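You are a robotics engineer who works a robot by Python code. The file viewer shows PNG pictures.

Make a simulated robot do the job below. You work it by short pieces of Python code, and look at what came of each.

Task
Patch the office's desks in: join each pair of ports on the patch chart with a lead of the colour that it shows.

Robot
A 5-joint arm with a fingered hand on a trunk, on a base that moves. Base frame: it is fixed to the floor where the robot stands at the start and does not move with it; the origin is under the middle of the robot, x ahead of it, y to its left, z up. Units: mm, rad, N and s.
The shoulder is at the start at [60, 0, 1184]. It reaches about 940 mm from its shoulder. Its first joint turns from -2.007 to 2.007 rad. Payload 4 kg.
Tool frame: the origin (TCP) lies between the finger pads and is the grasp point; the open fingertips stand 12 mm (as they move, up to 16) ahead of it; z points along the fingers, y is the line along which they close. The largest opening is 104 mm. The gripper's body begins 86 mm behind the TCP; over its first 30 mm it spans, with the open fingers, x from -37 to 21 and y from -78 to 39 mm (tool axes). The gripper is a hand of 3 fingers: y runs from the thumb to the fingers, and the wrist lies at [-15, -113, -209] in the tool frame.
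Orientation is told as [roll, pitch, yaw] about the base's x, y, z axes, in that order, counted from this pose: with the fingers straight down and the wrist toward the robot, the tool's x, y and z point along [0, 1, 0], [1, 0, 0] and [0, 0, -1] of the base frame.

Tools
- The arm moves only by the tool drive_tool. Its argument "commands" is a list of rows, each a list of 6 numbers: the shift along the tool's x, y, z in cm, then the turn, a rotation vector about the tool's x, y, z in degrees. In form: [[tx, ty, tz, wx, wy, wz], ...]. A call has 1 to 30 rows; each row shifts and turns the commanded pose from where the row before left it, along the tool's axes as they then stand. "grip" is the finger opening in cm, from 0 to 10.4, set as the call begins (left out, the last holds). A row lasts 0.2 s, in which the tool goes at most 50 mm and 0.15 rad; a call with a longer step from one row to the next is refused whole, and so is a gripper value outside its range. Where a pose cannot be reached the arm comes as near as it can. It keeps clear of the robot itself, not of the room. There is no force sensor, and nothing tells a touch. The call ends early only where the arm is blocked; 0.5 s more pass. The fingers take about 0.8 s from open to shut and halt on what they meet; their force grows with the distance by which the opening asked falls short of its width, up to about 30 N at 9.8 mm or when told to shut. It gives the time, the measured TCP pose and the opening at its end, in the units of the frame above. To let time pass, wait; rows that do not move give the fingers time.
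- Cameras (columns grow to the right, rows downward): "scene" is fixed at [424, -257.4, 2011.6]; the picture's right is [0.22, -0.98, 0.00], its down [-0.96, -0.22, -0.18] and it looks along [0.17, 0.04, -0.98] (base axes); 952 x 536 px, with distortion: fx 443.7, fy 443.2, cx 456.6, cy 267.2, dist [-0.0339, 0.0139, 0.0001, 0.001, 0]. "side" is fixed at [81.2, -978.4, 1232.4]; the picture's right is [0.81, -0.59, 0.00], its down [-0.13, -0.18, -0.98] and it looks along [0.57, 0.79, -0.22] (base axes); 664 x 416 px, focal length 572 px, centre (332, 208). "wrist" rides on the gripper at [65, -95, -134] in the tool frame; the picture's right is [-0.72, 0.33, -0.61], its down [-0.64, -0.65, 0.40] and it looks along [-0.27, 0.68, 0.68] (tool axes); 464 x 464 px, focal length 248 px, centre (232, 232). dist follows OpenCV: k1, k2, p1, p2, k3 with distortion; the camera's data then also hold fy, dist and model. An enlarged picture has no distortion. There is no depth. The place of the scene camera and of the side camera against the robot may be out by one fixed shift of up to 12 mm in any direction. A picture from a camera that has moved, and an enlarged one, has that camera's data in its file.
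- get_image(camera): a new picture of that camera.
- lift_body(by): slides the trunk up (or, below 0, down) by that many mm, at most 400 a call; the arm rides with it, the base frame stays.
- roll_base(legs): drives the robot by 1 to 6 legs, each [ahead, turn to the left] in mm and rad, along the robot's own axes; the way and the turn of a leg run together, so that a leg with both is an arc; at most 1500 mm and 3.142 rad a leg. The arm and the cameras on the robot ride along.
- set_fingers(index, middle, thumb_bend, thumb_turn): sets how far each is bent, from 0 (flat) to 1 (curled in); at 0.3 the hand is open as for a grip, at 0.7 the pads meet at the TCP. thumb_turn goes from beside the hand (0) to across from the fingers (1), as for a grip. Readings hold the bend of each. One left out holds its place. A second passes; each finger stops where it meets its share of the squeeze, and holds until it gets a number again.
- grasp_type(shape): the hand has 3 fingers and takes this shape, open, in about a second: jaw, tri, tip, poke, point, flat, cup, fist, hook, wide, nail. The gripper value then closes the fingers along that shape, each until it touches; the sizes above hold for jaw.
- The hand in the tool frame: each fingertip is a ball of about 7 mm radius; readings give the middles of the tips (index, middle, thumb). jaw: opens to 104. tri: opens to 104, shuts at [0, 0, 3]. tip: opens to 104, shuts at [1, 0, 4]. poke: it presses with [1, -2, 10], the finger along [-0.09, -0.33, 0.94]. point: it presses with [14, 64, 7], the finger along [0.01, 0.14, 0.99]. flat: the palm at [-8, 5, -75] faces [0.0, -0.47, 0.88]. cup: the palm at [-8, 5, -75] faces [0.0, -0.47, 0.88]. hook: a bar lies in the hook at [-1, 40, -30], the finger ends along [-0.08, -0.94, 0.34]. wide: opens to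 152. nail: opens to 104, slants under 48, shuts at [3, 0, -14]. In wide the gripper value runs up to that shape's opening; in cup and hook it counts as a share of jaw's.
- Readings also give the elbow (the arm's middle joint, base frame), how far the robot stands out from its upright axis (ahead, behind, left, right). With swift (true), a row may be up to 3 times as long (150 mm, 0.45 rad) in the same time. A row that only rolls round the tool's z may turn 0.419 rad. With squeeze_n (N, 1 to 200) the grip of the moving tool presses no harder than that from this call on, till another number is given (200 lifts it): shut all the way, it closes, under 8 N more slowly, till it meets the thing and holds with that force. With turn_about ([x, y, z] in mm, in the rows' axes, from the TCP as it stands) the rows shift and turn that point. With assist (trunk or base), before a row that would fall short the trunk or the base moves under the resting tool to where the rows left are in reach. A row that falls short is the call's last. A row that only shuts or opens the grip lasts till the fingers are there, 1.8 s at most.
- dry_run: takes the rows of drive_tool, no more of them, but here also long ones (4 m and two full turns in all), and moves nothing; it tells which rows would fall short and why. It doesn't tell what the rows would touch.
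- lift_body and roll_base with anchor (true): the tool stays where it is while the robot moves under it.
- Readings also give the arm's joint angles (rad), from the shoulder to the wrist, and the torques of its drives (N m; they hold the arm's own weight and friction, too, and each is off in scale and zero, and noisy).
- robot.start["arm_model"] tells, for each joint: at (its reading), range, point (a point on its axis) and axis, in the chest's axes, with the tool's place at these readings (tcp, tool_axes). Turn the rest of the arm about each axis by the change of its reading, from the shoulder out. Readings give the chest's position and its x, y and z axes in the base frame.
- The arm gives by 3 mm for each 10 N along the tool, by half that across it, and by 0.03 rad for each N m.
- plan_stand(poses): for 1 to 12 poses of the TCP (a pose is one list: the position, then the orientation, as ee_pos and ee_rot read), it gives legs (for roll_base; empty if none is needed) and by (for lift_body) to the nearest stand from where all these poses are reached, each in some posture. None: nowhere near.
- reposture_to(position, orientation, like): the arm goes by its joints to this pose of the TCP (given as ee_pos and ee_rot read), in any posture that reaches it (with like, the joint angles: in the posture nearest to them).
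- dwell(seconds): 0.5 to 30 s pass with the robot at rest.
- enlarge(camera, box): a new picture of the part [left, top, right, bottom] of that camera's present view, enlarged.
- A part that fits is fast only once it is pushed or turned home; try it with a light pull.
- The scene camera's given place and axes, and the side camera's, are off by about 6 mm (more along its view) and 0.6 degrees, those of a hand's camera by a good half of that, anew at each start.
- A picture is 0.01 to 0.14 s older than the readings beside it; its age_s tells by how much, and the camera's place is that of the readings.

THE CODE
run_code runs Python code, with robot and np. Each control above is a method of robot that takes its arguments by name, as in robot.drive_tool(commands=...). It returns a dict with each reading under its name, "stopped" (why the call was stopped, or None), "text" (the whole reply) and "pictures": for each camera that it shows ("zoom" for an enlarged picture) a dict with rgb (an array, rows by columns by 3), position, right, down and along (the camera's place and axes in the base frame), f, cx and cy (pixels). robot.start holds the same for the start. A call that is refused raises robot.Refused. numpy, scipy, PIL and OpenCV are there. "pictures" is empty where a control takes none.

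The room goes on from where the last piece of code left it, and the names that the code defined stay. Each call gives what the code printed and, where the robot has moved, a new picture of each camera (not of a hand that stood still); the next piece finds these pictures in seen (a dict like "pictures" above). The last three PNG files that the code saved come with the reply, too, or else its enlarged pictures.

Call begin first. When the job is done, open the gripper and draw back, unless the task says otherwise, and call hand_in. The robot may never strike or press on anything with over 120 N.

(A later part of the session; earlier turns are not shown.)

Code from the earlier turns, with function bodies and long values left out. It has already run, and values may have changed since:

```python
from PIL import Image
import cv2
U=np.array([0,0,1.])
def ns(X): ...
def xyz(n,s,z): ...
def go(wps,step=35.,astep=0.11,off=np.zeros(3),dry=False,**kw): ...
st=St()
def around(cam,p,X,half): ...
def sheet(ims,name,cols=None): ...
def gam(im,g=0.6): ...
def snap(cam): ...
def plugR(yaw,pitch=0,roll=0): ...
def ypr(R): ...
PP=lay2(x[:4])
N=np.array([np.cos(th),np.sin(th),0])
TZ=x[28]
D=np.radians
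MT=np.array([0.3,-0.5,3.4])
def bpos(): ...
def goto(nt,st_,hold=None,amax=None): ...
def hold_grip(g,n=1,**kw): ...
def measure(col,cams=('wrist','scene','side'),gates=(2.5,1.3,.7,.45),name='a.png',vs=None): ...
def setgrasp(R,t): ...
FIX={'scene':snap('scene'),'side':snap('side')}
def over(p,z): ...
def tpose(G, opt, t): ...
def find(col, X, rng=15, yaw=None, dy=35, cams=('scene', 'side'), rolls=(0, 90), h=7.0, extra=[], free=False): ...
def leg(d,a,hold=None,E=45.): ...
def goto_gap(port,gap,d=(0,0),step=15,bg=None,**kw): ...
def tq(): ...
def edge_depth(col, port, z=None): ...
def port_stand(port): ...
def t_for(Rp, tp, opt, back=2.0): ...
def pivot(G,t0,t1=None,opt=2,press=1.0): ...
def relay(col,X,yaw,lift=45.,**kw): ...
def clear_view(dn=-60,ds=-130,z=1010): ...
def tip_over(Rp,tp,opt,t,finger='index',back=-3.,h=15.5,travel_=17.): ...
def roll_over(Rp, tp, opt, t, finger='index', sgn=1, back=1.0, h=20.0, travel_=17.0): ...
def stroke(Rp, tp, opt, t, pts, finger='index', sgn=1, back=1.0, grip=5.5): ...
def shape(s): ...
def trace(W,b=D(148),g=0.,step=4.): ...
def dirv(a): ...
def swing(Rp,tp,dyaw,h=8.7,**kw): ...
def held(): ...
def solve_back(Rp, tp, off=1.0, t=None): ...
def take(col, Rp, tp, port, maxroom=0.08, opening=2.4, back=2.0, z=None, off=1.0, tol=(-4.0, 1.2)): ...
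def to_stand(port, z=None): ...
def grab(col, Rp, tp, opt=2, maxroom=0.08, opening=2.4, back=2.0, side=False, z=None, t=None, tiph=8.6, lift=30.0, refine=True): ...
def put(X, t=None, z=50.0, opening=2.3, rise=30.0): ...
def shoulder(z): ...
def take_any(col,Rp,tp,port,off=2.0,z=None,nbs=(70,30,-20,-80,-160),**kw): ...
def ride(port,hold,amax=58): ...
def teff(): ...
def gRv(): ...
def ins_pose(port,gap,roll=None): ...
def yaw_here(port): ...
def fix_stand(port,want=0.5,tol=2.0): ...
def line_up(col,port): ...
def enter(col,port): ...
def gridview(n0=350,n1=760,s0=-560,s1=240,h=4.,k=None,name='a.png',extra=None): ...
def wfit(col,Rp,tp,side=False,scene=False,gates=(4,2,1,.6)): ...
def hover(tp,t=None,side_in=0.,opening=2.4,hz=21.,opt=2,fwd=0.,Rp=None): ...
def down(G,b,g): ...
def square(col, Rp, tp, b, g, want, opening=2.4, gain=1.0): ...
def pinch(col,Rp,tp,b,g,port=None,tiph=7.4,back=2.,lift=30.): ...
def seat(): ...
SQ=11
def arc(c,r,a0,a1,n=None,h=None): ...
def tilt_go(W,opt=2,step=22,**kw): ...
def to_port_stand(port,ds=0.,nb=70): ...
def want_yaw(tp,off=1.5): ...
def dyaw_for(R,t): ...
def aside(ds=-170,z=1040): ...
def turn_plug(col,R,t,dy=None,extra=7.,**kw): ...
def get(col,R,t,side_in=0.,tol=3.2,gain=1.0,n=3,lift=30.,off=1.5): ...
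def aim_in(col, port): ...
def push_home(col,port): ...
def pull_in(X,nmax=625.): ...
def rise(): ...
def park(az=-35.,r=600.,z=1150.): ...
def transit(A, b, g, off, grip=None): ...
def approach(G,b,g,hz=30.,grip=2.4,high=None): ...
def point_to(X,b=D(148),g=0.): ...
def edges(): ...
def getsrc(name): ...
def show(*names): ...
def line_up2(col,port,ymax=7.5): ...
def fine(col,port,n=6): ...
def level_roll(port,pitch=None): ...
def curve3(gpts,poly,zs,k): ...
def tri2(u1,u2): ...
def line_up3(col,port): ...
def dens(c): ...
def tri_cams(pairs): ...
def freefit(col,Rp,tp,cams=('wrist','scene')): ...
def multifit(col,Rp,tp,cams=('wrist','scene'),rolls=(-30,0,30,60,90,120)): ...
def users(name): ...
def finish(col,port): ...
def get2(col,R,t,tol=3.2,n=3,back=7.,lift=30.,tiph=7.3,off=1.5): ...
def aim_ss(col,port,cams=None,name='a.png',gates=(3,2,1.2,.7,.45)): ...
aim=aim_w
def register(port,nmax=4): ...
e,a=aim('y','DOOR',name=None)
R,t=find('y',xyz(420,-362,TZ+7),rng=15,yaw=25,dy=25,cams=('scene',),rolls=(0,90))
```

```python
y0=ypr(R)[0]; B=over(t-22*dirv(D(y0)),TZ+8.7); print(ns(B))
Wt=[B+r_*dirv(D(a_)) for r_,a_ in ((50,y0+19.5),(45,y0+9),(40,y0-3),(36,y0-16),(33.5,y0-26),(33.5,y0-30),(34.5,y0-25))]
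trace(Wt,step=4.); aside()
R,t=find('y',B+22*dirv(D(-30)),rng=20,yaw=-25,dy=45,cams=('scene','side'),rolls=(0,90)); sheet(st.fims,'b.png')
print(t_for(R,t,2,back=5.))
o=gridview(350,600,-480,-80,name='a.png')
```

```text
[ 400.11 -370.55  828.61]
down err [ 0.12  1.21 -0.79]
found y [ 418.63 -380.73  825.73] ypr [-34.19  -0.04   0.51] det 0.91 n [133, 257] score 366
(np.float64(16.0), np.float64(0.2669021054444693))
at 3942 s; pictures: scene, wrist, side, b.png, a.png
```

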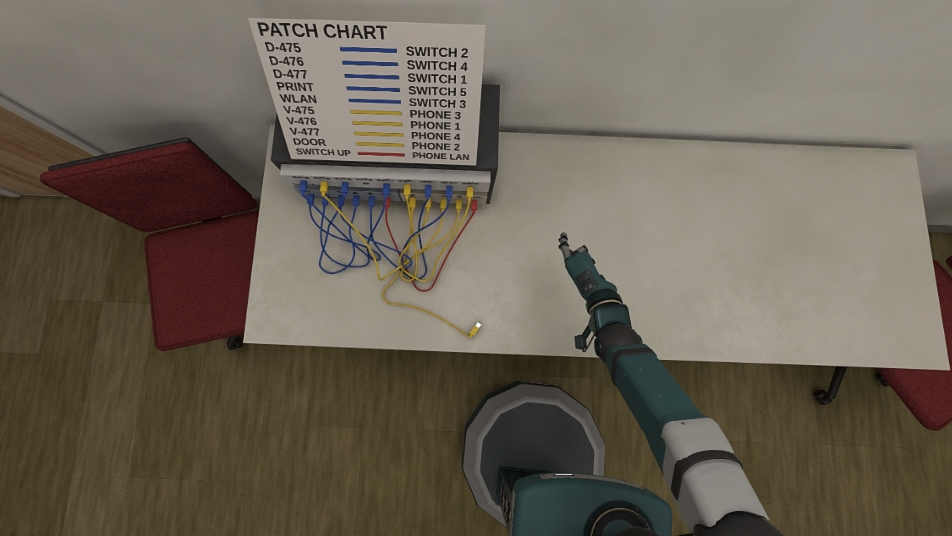

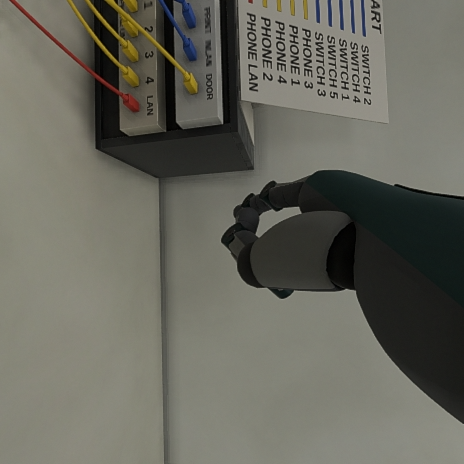

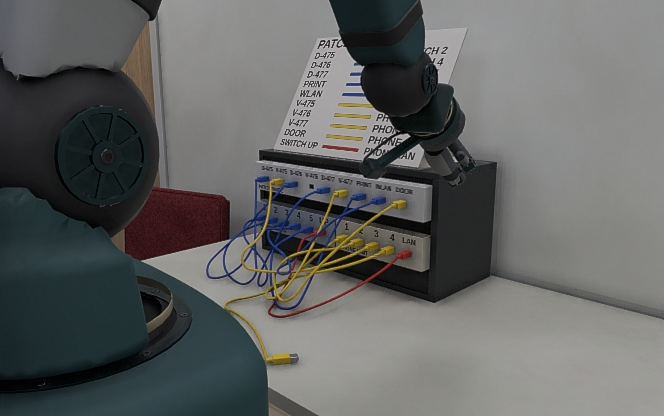

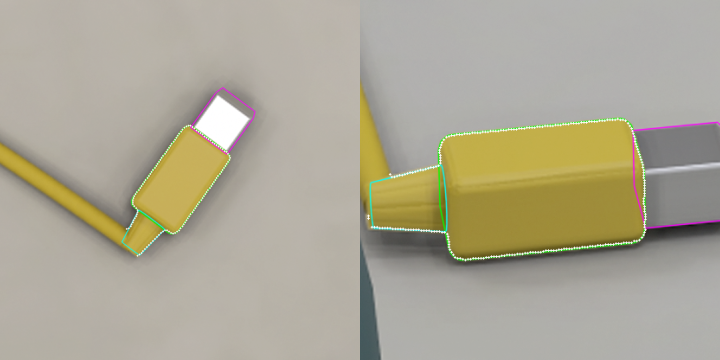

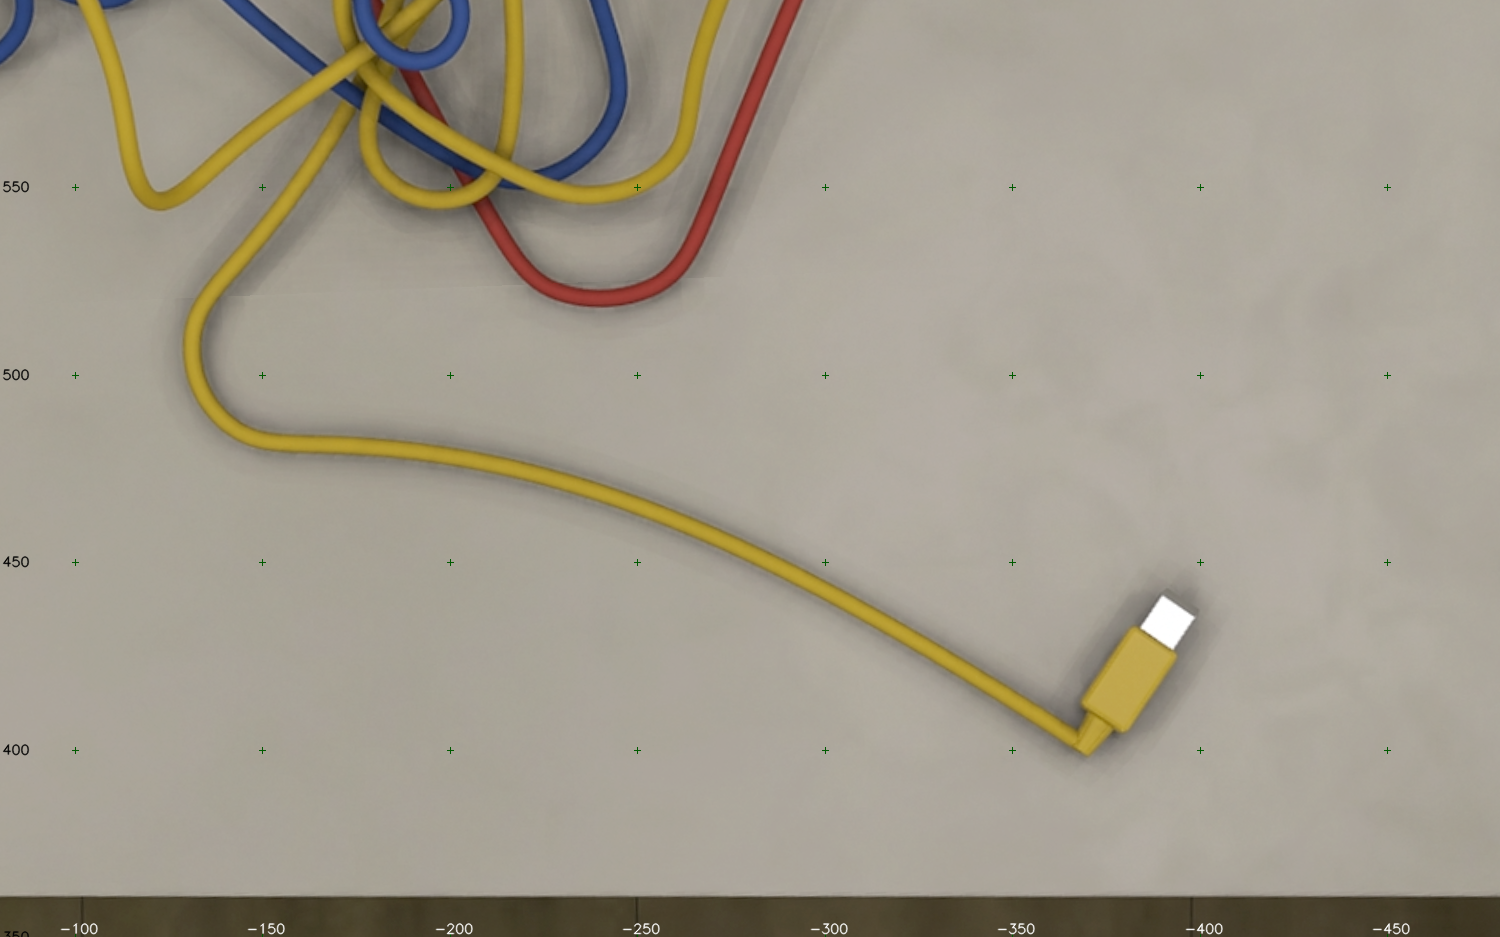

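```python
tt=16.
b,g,y=hover(t,t=tt); R2,t2=wfit('y',R,t); assert np.linalg.norm(t2-t)<3 and st.nfit>50
t=(t+t2)/2; pinch('y',R2,t,b,g,tiph=8.4,back=5.,lift=0); print(st.r['opening'], ns(st.p+st.R@MT))
M0=ns(st.p+st.R@MT)
tilt_go([(M0[0]+5,M0[1],10,tt),(520,-392,10,tt)],step=8,mt=0)
Wp=[(520+20*f_, -392+2*f_, 9.4-1.2*f_, tt+(55-tt)*f_) for f_ in np.linspace(0.2,1,5)]
tilt_go(Wp,step=6,mt=0); tilt_go([(540,-390,6.9,55)],step=2,mt=-2)
print(held(),st.r['opening'], ns(st.p+st.R@MT))
_,_,yy=tpose(st.p+st.R@MT,2,55); Rg=plugR(D(yy),D(-3)); setgrasp(Rg,over(st.p+st.R@MT+5*Rg[:,0],TZ+6.5))
measure('y',cams=('wrist','scene'),name='b.png',gates=(5,3,2,1,.6)); seat()
```

```text
hand yaw -34.5
wfit [ 418.48 -380.5   825.98] [-34.31  -0.39  -0.36] [154]
down err [1.2  0.28 0.54]
7.9 [ 416.16 -376.28  830.35]
False 9.0 [ 539.5  -389.57  826.6 ]
plug [ 543.3 -389.6  825.7] ypr [-14.7   0.7  -2.1] in tool [-1.   0.3  7. ] ([75, 65], [0.22, 0.11])
seat: along -4.1, over the middle 1.1, skew -2.5, t_eff 55.7
at 3958 s; pictures: scene, wrist, side, b.png
```

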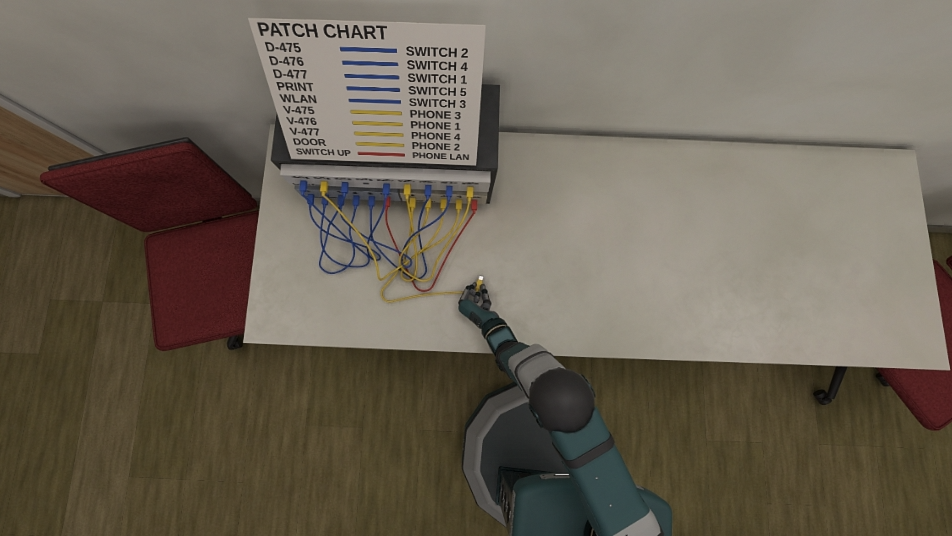

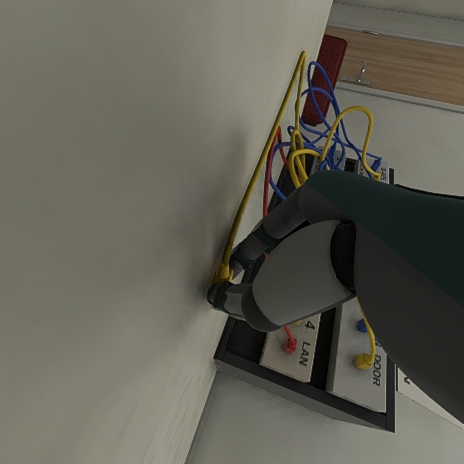

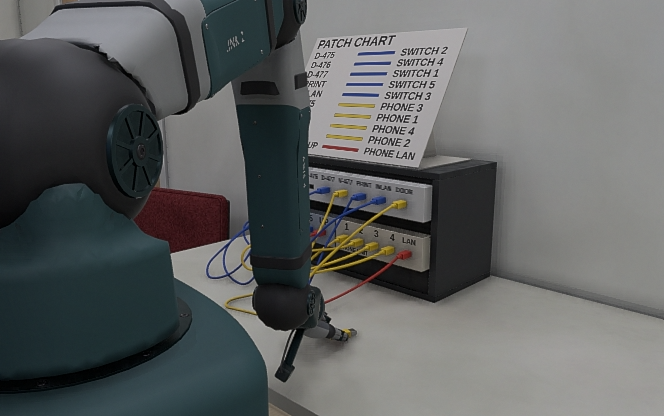

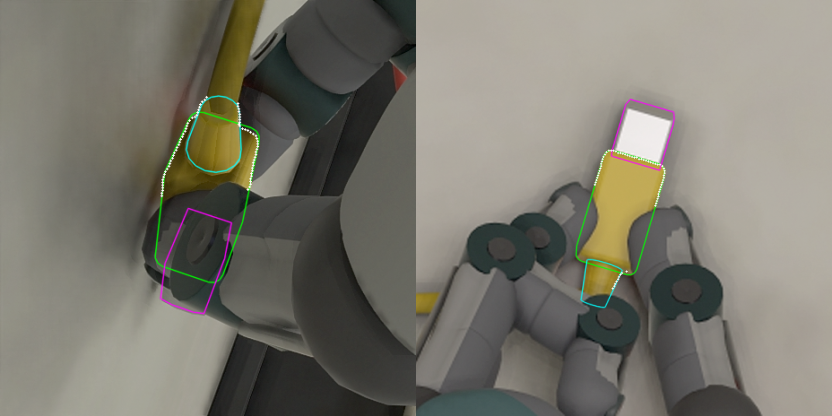

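```python
hold_grip(0,1,squeeze_n=18)
tilt_go([(540,-390,16,54),(520,-385,24,53)],step=8,mt=-2)
print(held(),st.r['opening'],st.tips[[0,2]].ravel())
measure('y',cams=('wrist','scene'),name=None); seat()
st.holding=False
for i in range(2):
    n0,s0,h0=bpos(); d=(72-n0)/(2-i)
    leg(d,0.0,None); print(np.round(bpos(),3), ns(st.p+st.R@MT))
    tilt_go([(520,-385,24,53)],step=16)
shoulder(PP['V476'][2]+165); st.holding=True
print(held(),st.r['opening']); measure('y',cams=('wrist','scene'),name='a.png'); seat(); print(yaw_here('V476'))
```

```text
False 3.3 [ 1.7  6.8  4.1 -3.9 -9.4  3.6]
plug [ 526.8 -387.3  839.6] ypr [ -6.5   1.2 -15.5] in tool [-2.2 -0.6  7.8] ([59, 58], [0.21, 0.15])
seat: along -3.9, over the middle 1.3, skew 5.1, t_eff 54.1
[  17.44 -661.66   -0.07] [ 578.82 -390.06  840.91]
[  73.29 -665.07   -0.07] [ 574.28 -387.87  843.52]
False 3.1
plug [ 525.7 -386.3  845.1] ypr [  3.5   3.3 -20.1] in tool [-3.5 -1.2  8.9] ([63, 66], [0.17, 0.15])
seat: along -6.2, over the middle 1.8, skew 7.4, t_eff 56.2
(np.float64(4.602751170409587), np.float64(607.4096729247839))
at 3966 s; pictures: scene, wrist, side, a.png
```

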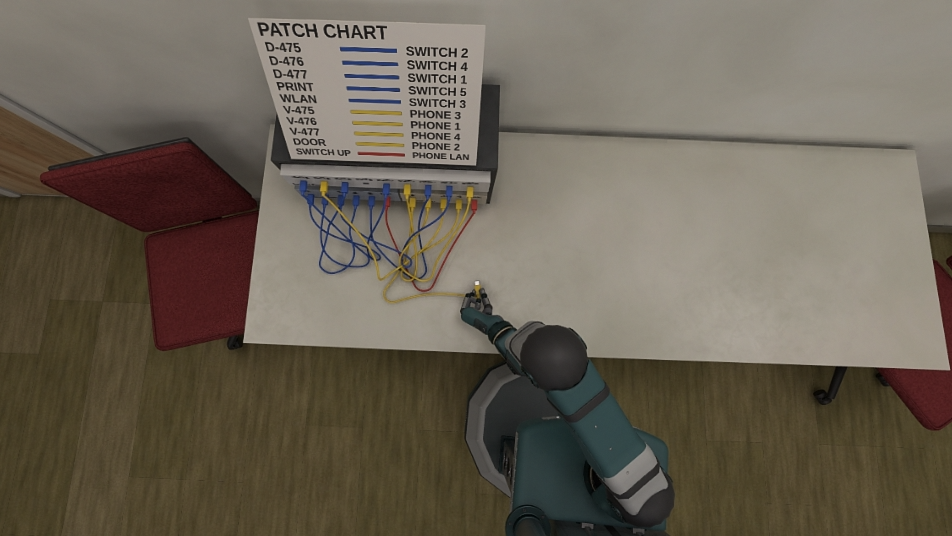

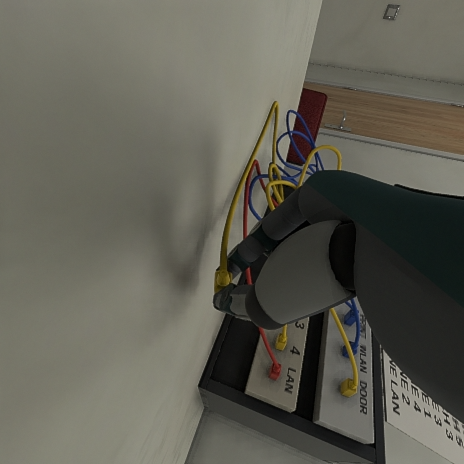

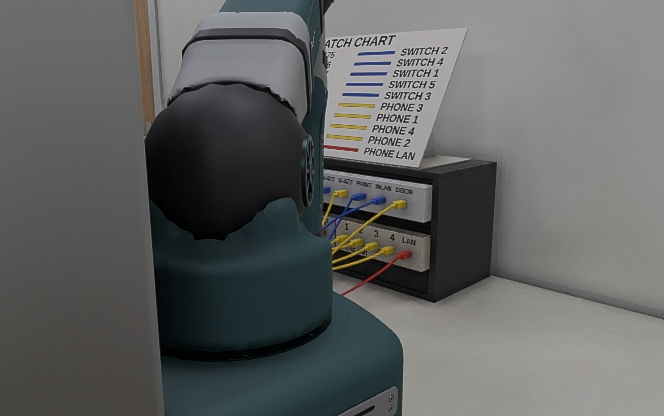

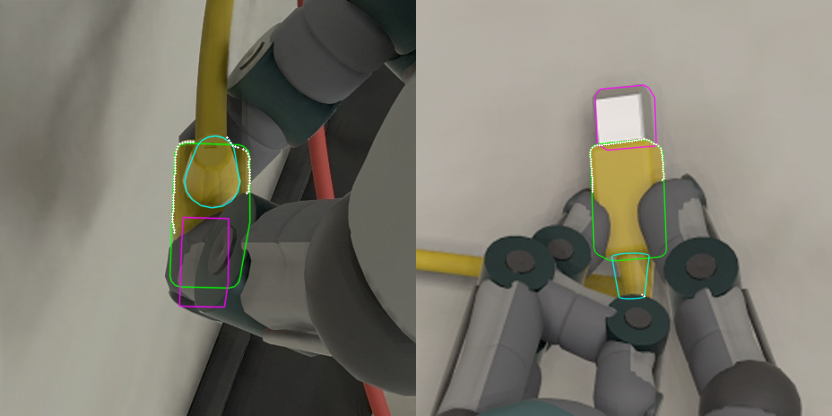

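```python
st.holding=False
tilt_go([(535,-385,12,52)],step=6); tilt_go([(535,-385,8.8,52)],step=2,mt=0)
hold_grip(1.4,1,squeeze_n=SQ); hold_grip(2.4,1,squeeze_n=SQ)
go([(st.p+U*40,None,None)],step=8); aside()
R,t=find('y',xyz(540,-385,TZ+7),rng=22,yaw=0,dy=45,cams=('scene','side'),rolls=(0,90,-45)); sheet(st.fims,'b.png')
print('want',want_yaw(t))
o=gridview(350,700,-520,-80,name='a.png')
```

```text
found y [ 538.97 -387.29  825.91] ypr [-6.16 -3.03  0.22] det 0.91 n [155, 0] score 143
want -4.365314171906829
at 3976 s; pictures: scene, wrist, side, b.png, a.png
```

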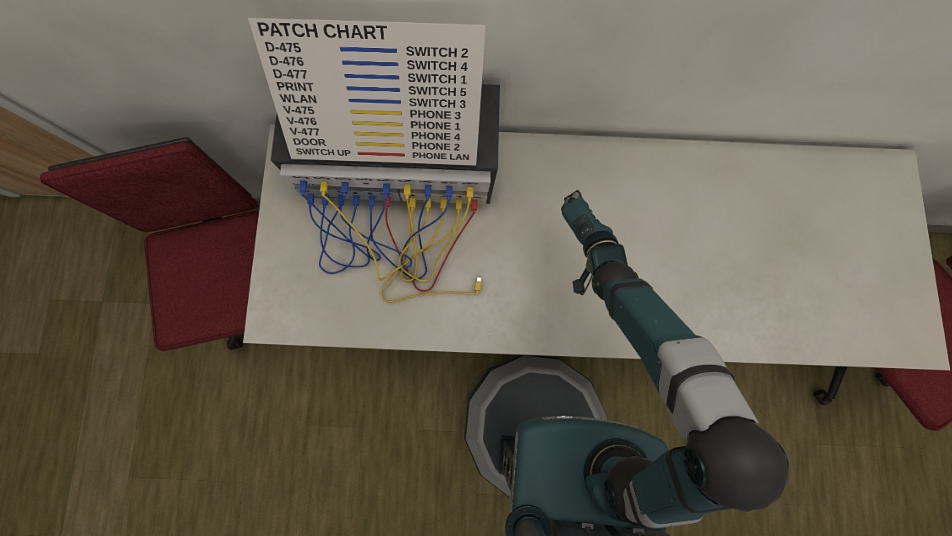

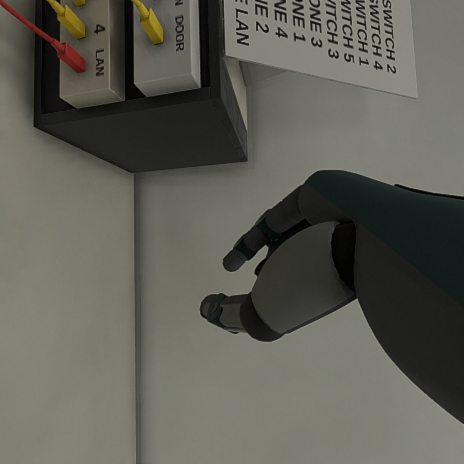

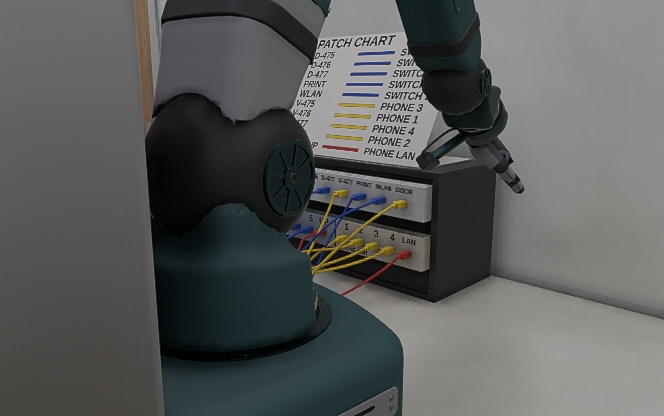

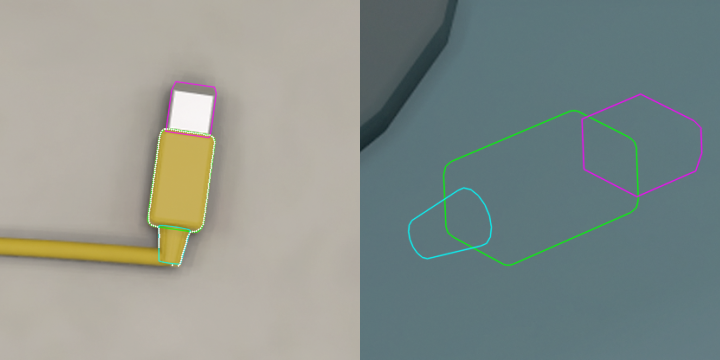

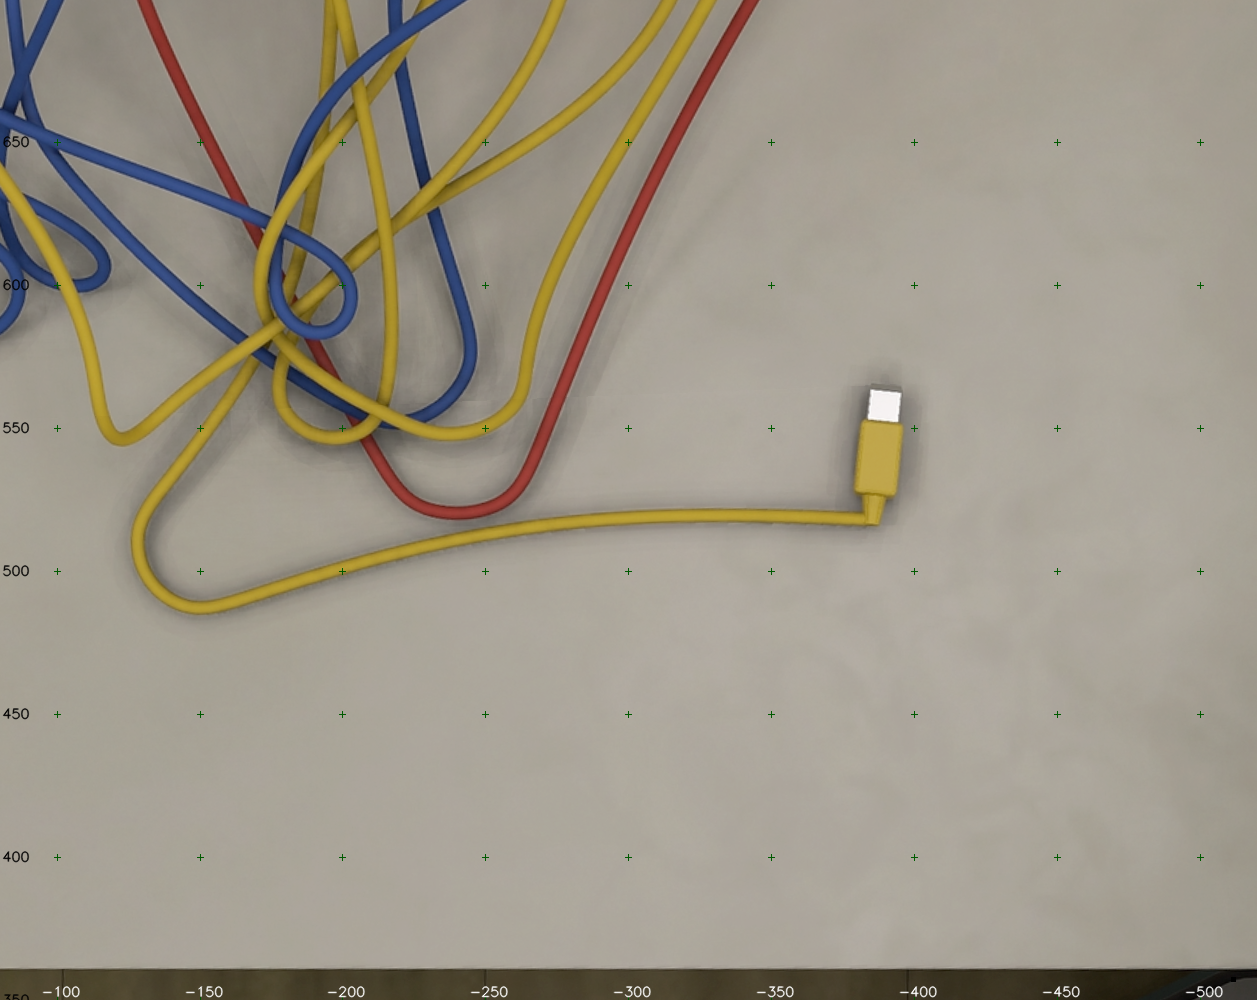

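```python
get2('y',R,t,back=6.5,lift=20.)
print(held(),st.r['opening'], st.tips[[0,2]].ravel())
hold_grip(0,2,squeeze_n=16); measure('y',cams=('wrist','scene'),name='a.png'); seat(); print(held(),st.r['opening'], st.tips[[0,2]].ravel())
```

```text
hand yaw -5.9
wfit [ 538.97 -386.01  825.87] [-6.61 -0.33 -0.38] [173]
down err [ 0.33 -0.62  1.67]
plug [ 538.6 -388.1  846. ] ypr [-8.   1.1 -3. ] in tool [-1.2 -0.7  9.8] ([85, 90], [0.13, 0.1])
seat: along -6.5, over the middle 2.3, skew -2.6, t_eff 53.1
True 11.3 [  1.5  10.5   4.4   0.1 -15.    1.8]
plug [ 538.5 -388.5  846.3] ypr [-7.4  0.7 -2.7] in tool [-1.3 -1.   9.6] ([82, 88], [0.13, 0.09])
seat: along -6.4, over the middle 2.2, skew -2.0, t_eff 52.7
True 11.4 [  1.5  10.5   4.4   0.1 -15.    1.8]
at 3986 s; pictures: scene, wrist, side, b.png, a.png
```

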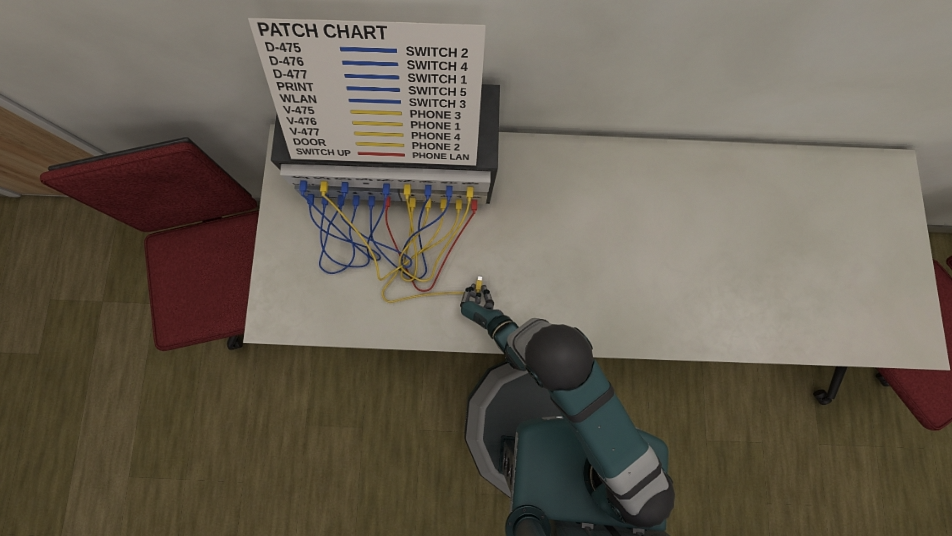

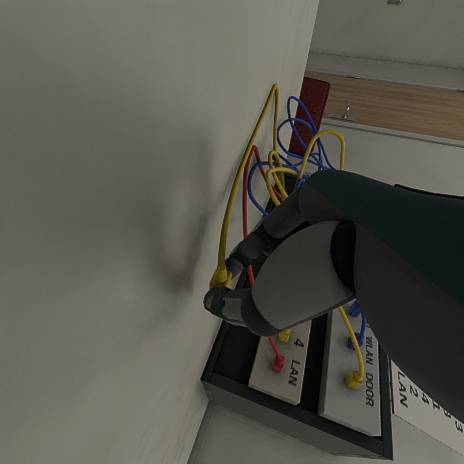

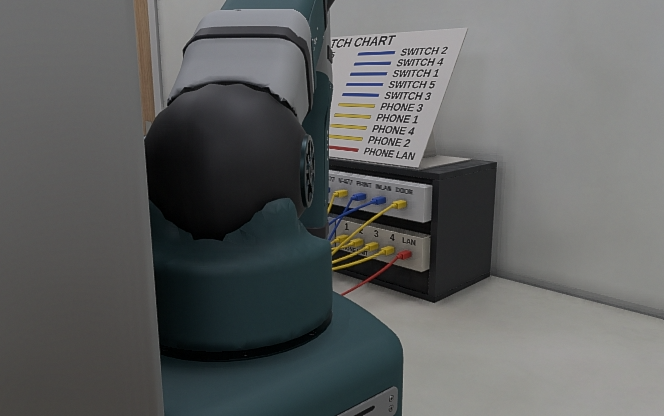

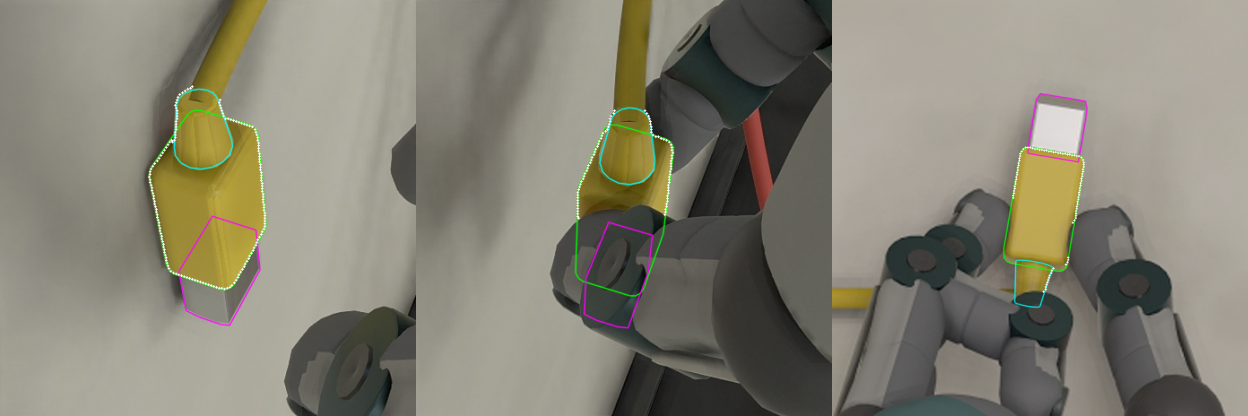

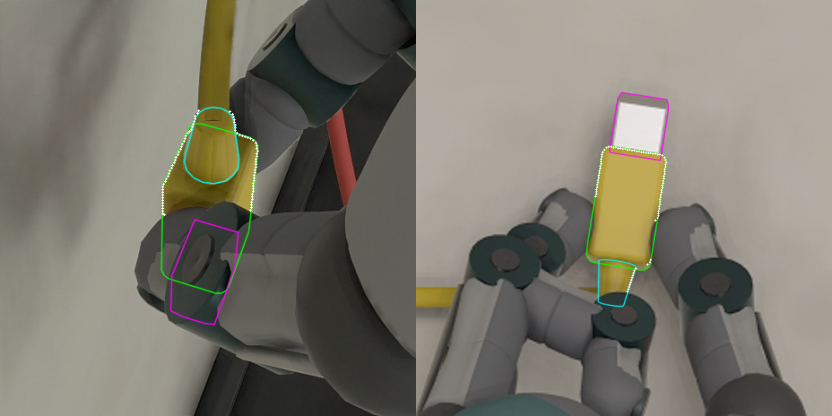

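```python
tilt_go([(518,-345,110,52),(503,-265,190,52),(508,-175,222,52),(565,-118,218,52)],step=28)
print(held(),st.r['opening']); measure('y',cams=('wrist','scene'),name=None); sv=seat()
if sv[1]<4:
    tilt_go([(655,-103,205,52)],step=20)
    print(held(),st.r['opening']); measure('y',cams=('wrist','scene'),name='a.png'); seat(); print(yaw_here('V476'))
Image.fromarray(snap('wrist')['rgb']).resize((928,928)).save('b.png')
```

```text
True 10.0
plug [ 570.3 -116.3 1033.5] ypr [ 9.9  1.1 -1.7] in tool [-2.2 -2.1  9.6] ([44, 113], [0.16, 0.1])
seat: along -6.7, over the middle 1.1, skew -0.6, t_eff 52.9
True 11.0
plug [ 661.4 -103.3 1022.9] ypr [ 4.2  0.3 -3.2] in tool [-1.8 -1.3  9.8] ([55, 110], [0.12, 0.11])
seat: along -6.9, over the middle 1.7, skew -1.2, t_eff 52.2
(np.float64(-0.21838169339133962), np.float64(628.019991421552))
at 3991 s; pictures: scene, wrist, side, a.png, b.png
```

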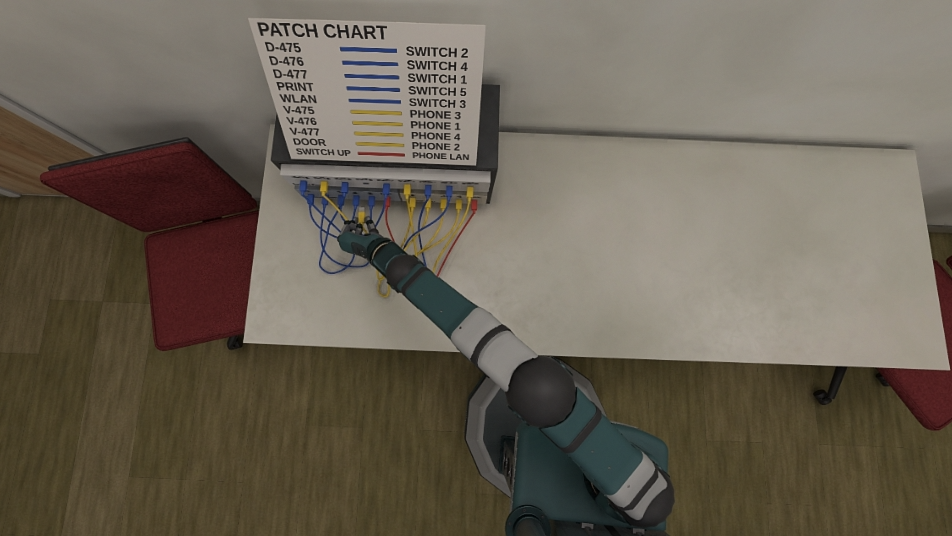

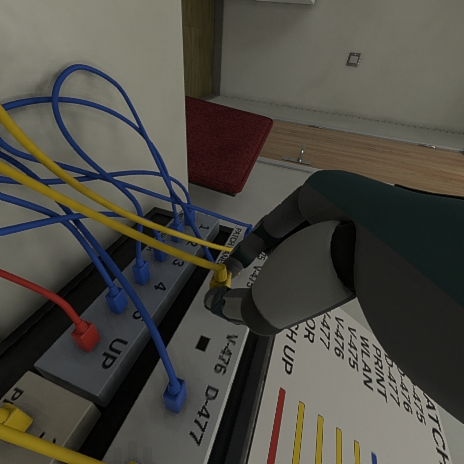

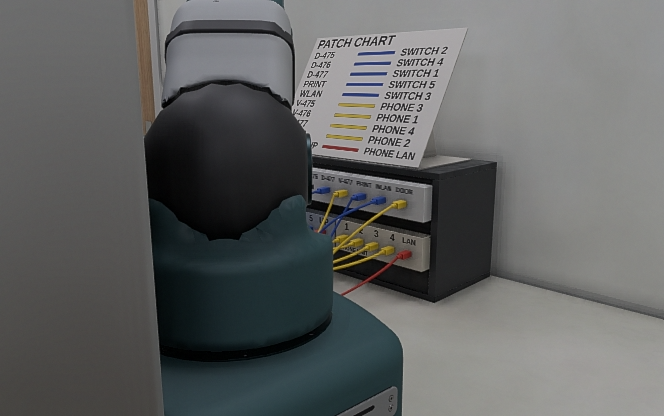

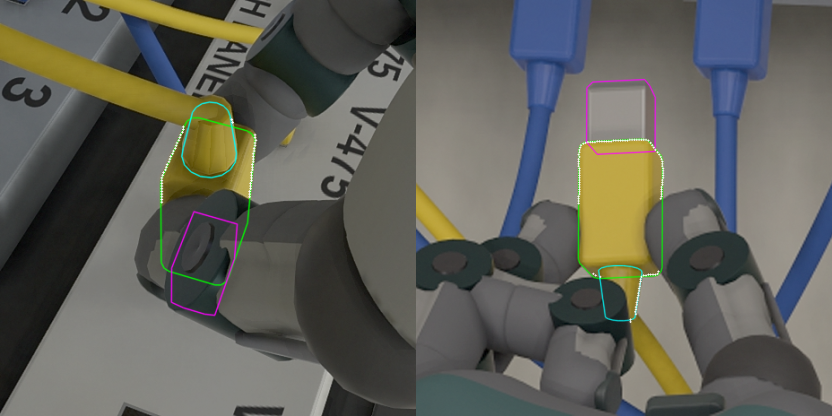

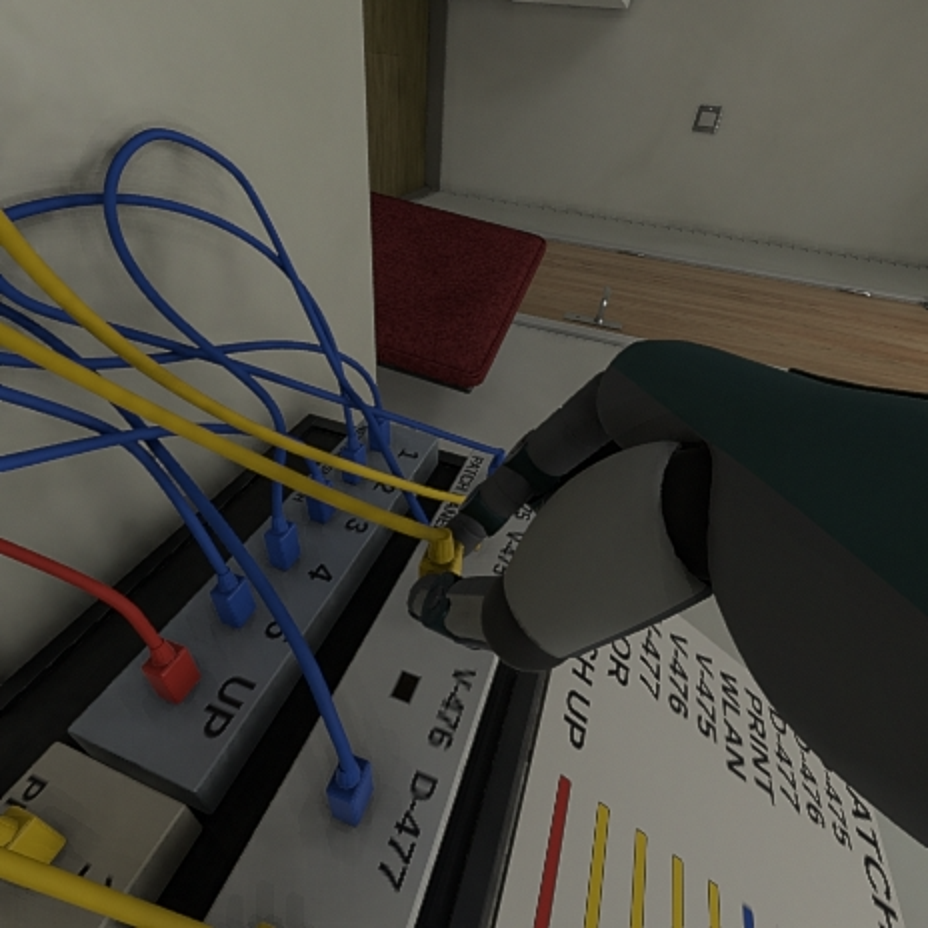

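```python
st.xreg=None
goto_gap('V476',32,step=16); e,a=aim('y','V476',name=None); print(st.xreg)
goto_gap('V476',12,step=10); e,a=aim('y','V476',name=None)
if abs((a[2]+90)%180-90)>2.0 or a[1]>2:
    x=level_roll('V476',min(a[1],0)); goto_gap('V476',9,bg=tuple(x))
try: fine('y','V476')
except RuntimeError as ex: print(ex)
sheet(st.ims,'a.png')
```

```text
tip [-31.58  -0.06   0.21] ypr [ 1.3  0.5 -0.8] reg 1 ([81, 93], [0.14, 0.1])
[-0.    0.   -0.    0.55 -0.77 -0.13]
 (cached reg)
tip [-12.4   -0.08  -0.17] ypr [0.8 0.6 0.7] reg 1 ([77, 91], [0.18, 0.09])
 (cached reg)
tip [-12.41  -0.07  -0.13] ypr [0.8 0.6 0.8] reg 1 ([77, 92], [0.17, 0.08])
 (cached reg)
tip [-4.92 -0.56 -0.11] ypr [0.4 0.3 0.2] reg 1 ([76, 95], [0.16, 0.1])
 (cached reg)
tip [-1.63 -0.35  0.09] ypr [0.1 0.4 1.1] reg 1 ([82, 94], [0.17, 0.11])
at 3995 s; pictures: scene, wrist, side, a.png
```

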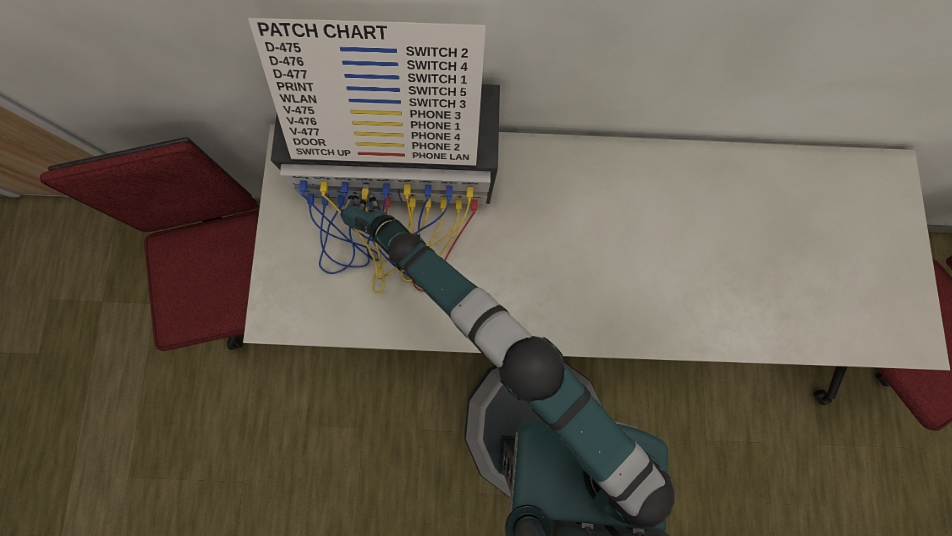

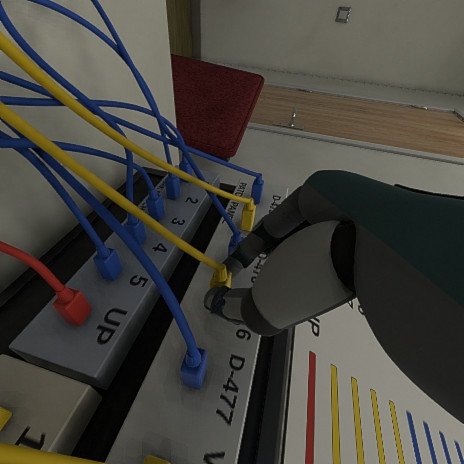

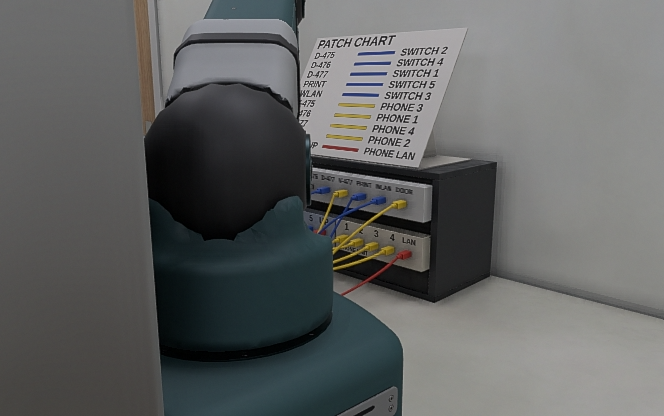

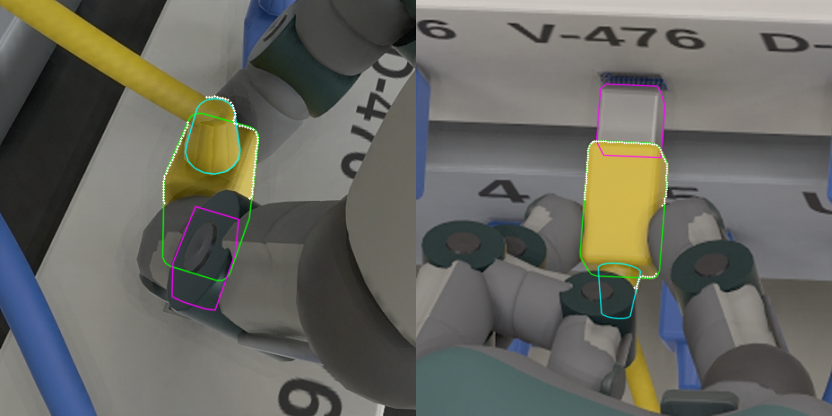

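```python
enter('y','V476'); push_home('y','V476')
```

```text
(cached reg)
tip [ 3.61 -0.48 -0.29] ypr [-3.5  0.2  1.3] reg 1 ([83, 90], [0.13, 0.15])
 J1 2.1
 (cached reg)
tip [ 3.78 -0.49  1.57] ypr [ 1.6 -4.  -3. ] reg 1 ([83, 85], [0.13, 0.15])
 J1 3.7 edge -9.8
 (cached reg)
tip [7.96 0.19 0.91] ypr [ 3.5 -1.8 -1.3] reg 1 ([77, 105], [0.18, 0.12])
 J1 4.1 edge -5.4
 (cached reg)
tip [ 9.76  0.2  -0.36] ypr [-0.1  0.9  2.7] reg 1 ([80, 86], [0.16, 0.09])
 J1 8.2 edge -3.7
 (cached reg)
tip [13.26 -0.58  0.99] ypr [-2.4 -0.5  3.5] reg 1 ([81, 78], [0.11, 0.14])
 J1 10.7 edge 0.2
 pull J1 -2.3 edge 0.1
V476 edge after release -0.2
at 4007 s; pictures: scene, wrist, side, a.png
```

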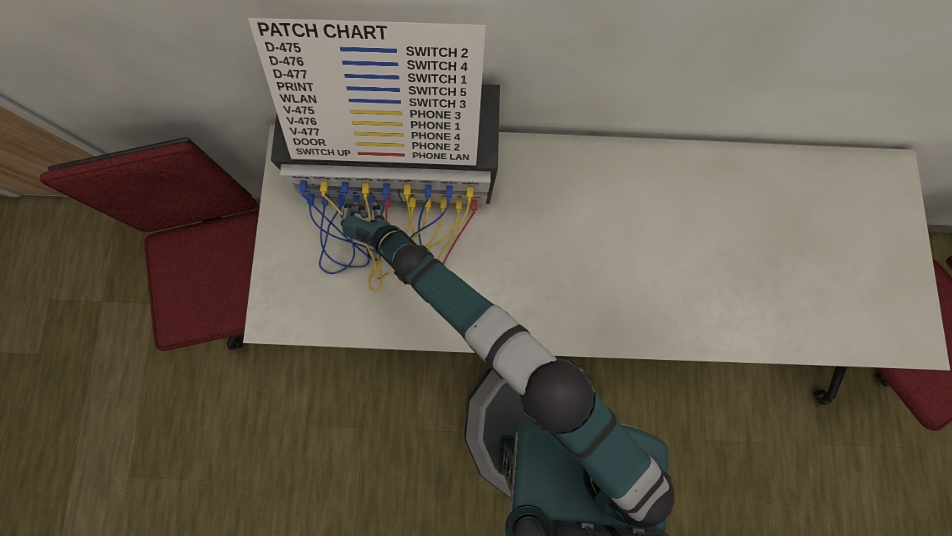

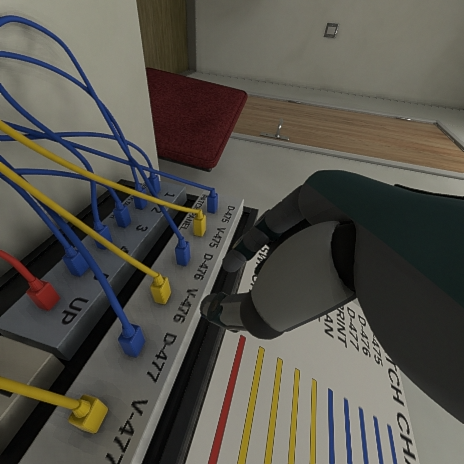

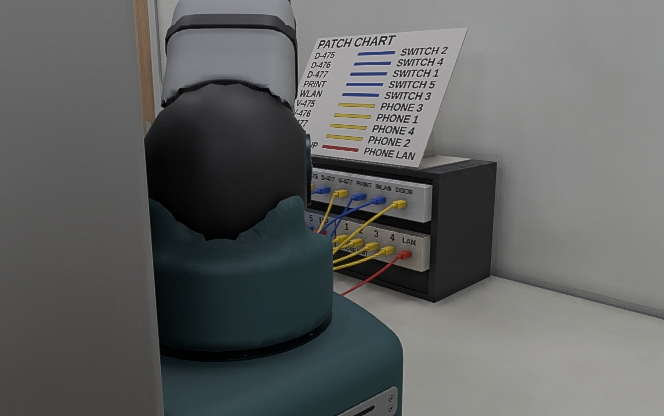

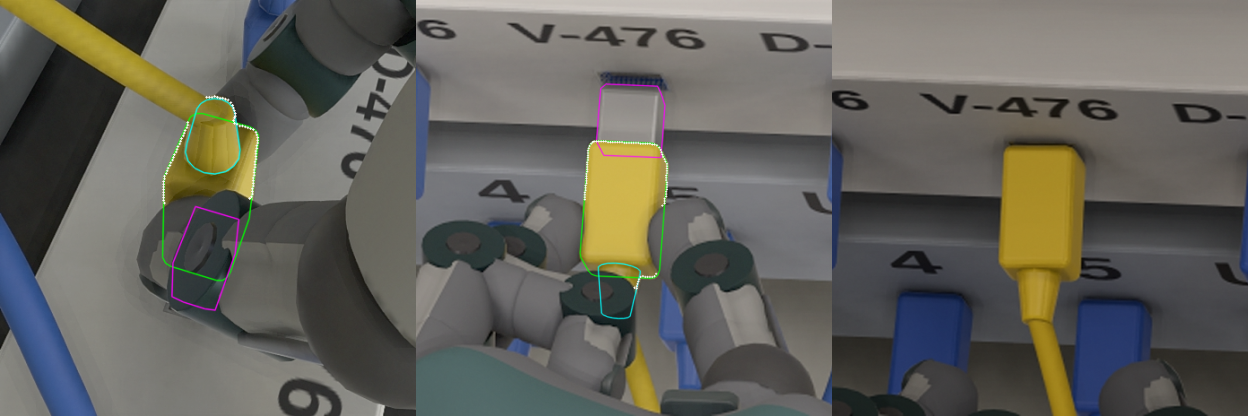

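```python
park(0,600,1120); shoulder(1100); park(-35,600,1120); goto(-120,bpos()[1]); print(np.round(bpos(),2))
edges()
order=['D475','V475','D476','V476','D477','V477','PRINT','WLAN','DOOR','S1','S2','S3','S4','S5','UP','P1','P2','P3','P4','LAN']
def tile(z,lab,sz=300):
    im=z['rgb']; H_,W_=im.shape[:2]; m_=min(H_,W_); im=im[(H_-m_)//2:(H_+m_)//2,(W_-m_)//2:(W_+m_)//2]
    im=np.ascontiguousarray(gam(cv2.resize(im,(sz,sz),interpolation=cv2.INTER_AREA),0.75)); cv2.putText(im,lab,(4,sz-8),0,0.7,(255,255,255),2,cv2.LINE_AA); return im
def grid(ims_,nx=5):
    while len(ims_)%nx: ims_=ims_+[np.zeros_like(ims_[0])]
    return np.vstack([np.hstack(ims_[i:i+nx]) for i in range(0,len(ims_),nx)])
Image.fromarray(grid([tile(around('side',FIX['side'],PP[p_]-N*10,20),p_) for p_ in order])).save('a.png')
Image.fromarray(grid([tile(around('scene',FIX['scene'],PP[p_]-N*10,15),p_) for p_ in order])).save('b.png')
```

```text
[-120.52 -666.2     0.  ]
{'D475': -0.0, 'V475': 0.1, 'D476': -0.3, 'V476': -0.3, 'D477': -0.2, 'V477': 0.1, 'PRINT': -0.0, 'WLAN': -0.0, 'DOOR': -0.1, 'S1': 0.1, 'S2': -12.9, 'S3': -0.1, 'S4': -0.0, 'S5': -0.0, 'UP': -0.4, 'P1': 0.1, 'P2': -9.3, 'P3': 0.1, 'P4': -0.0, 'LAN': 0.1}
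at 4020 s; pictures: scene, wrist, side, a.png, b.png
```

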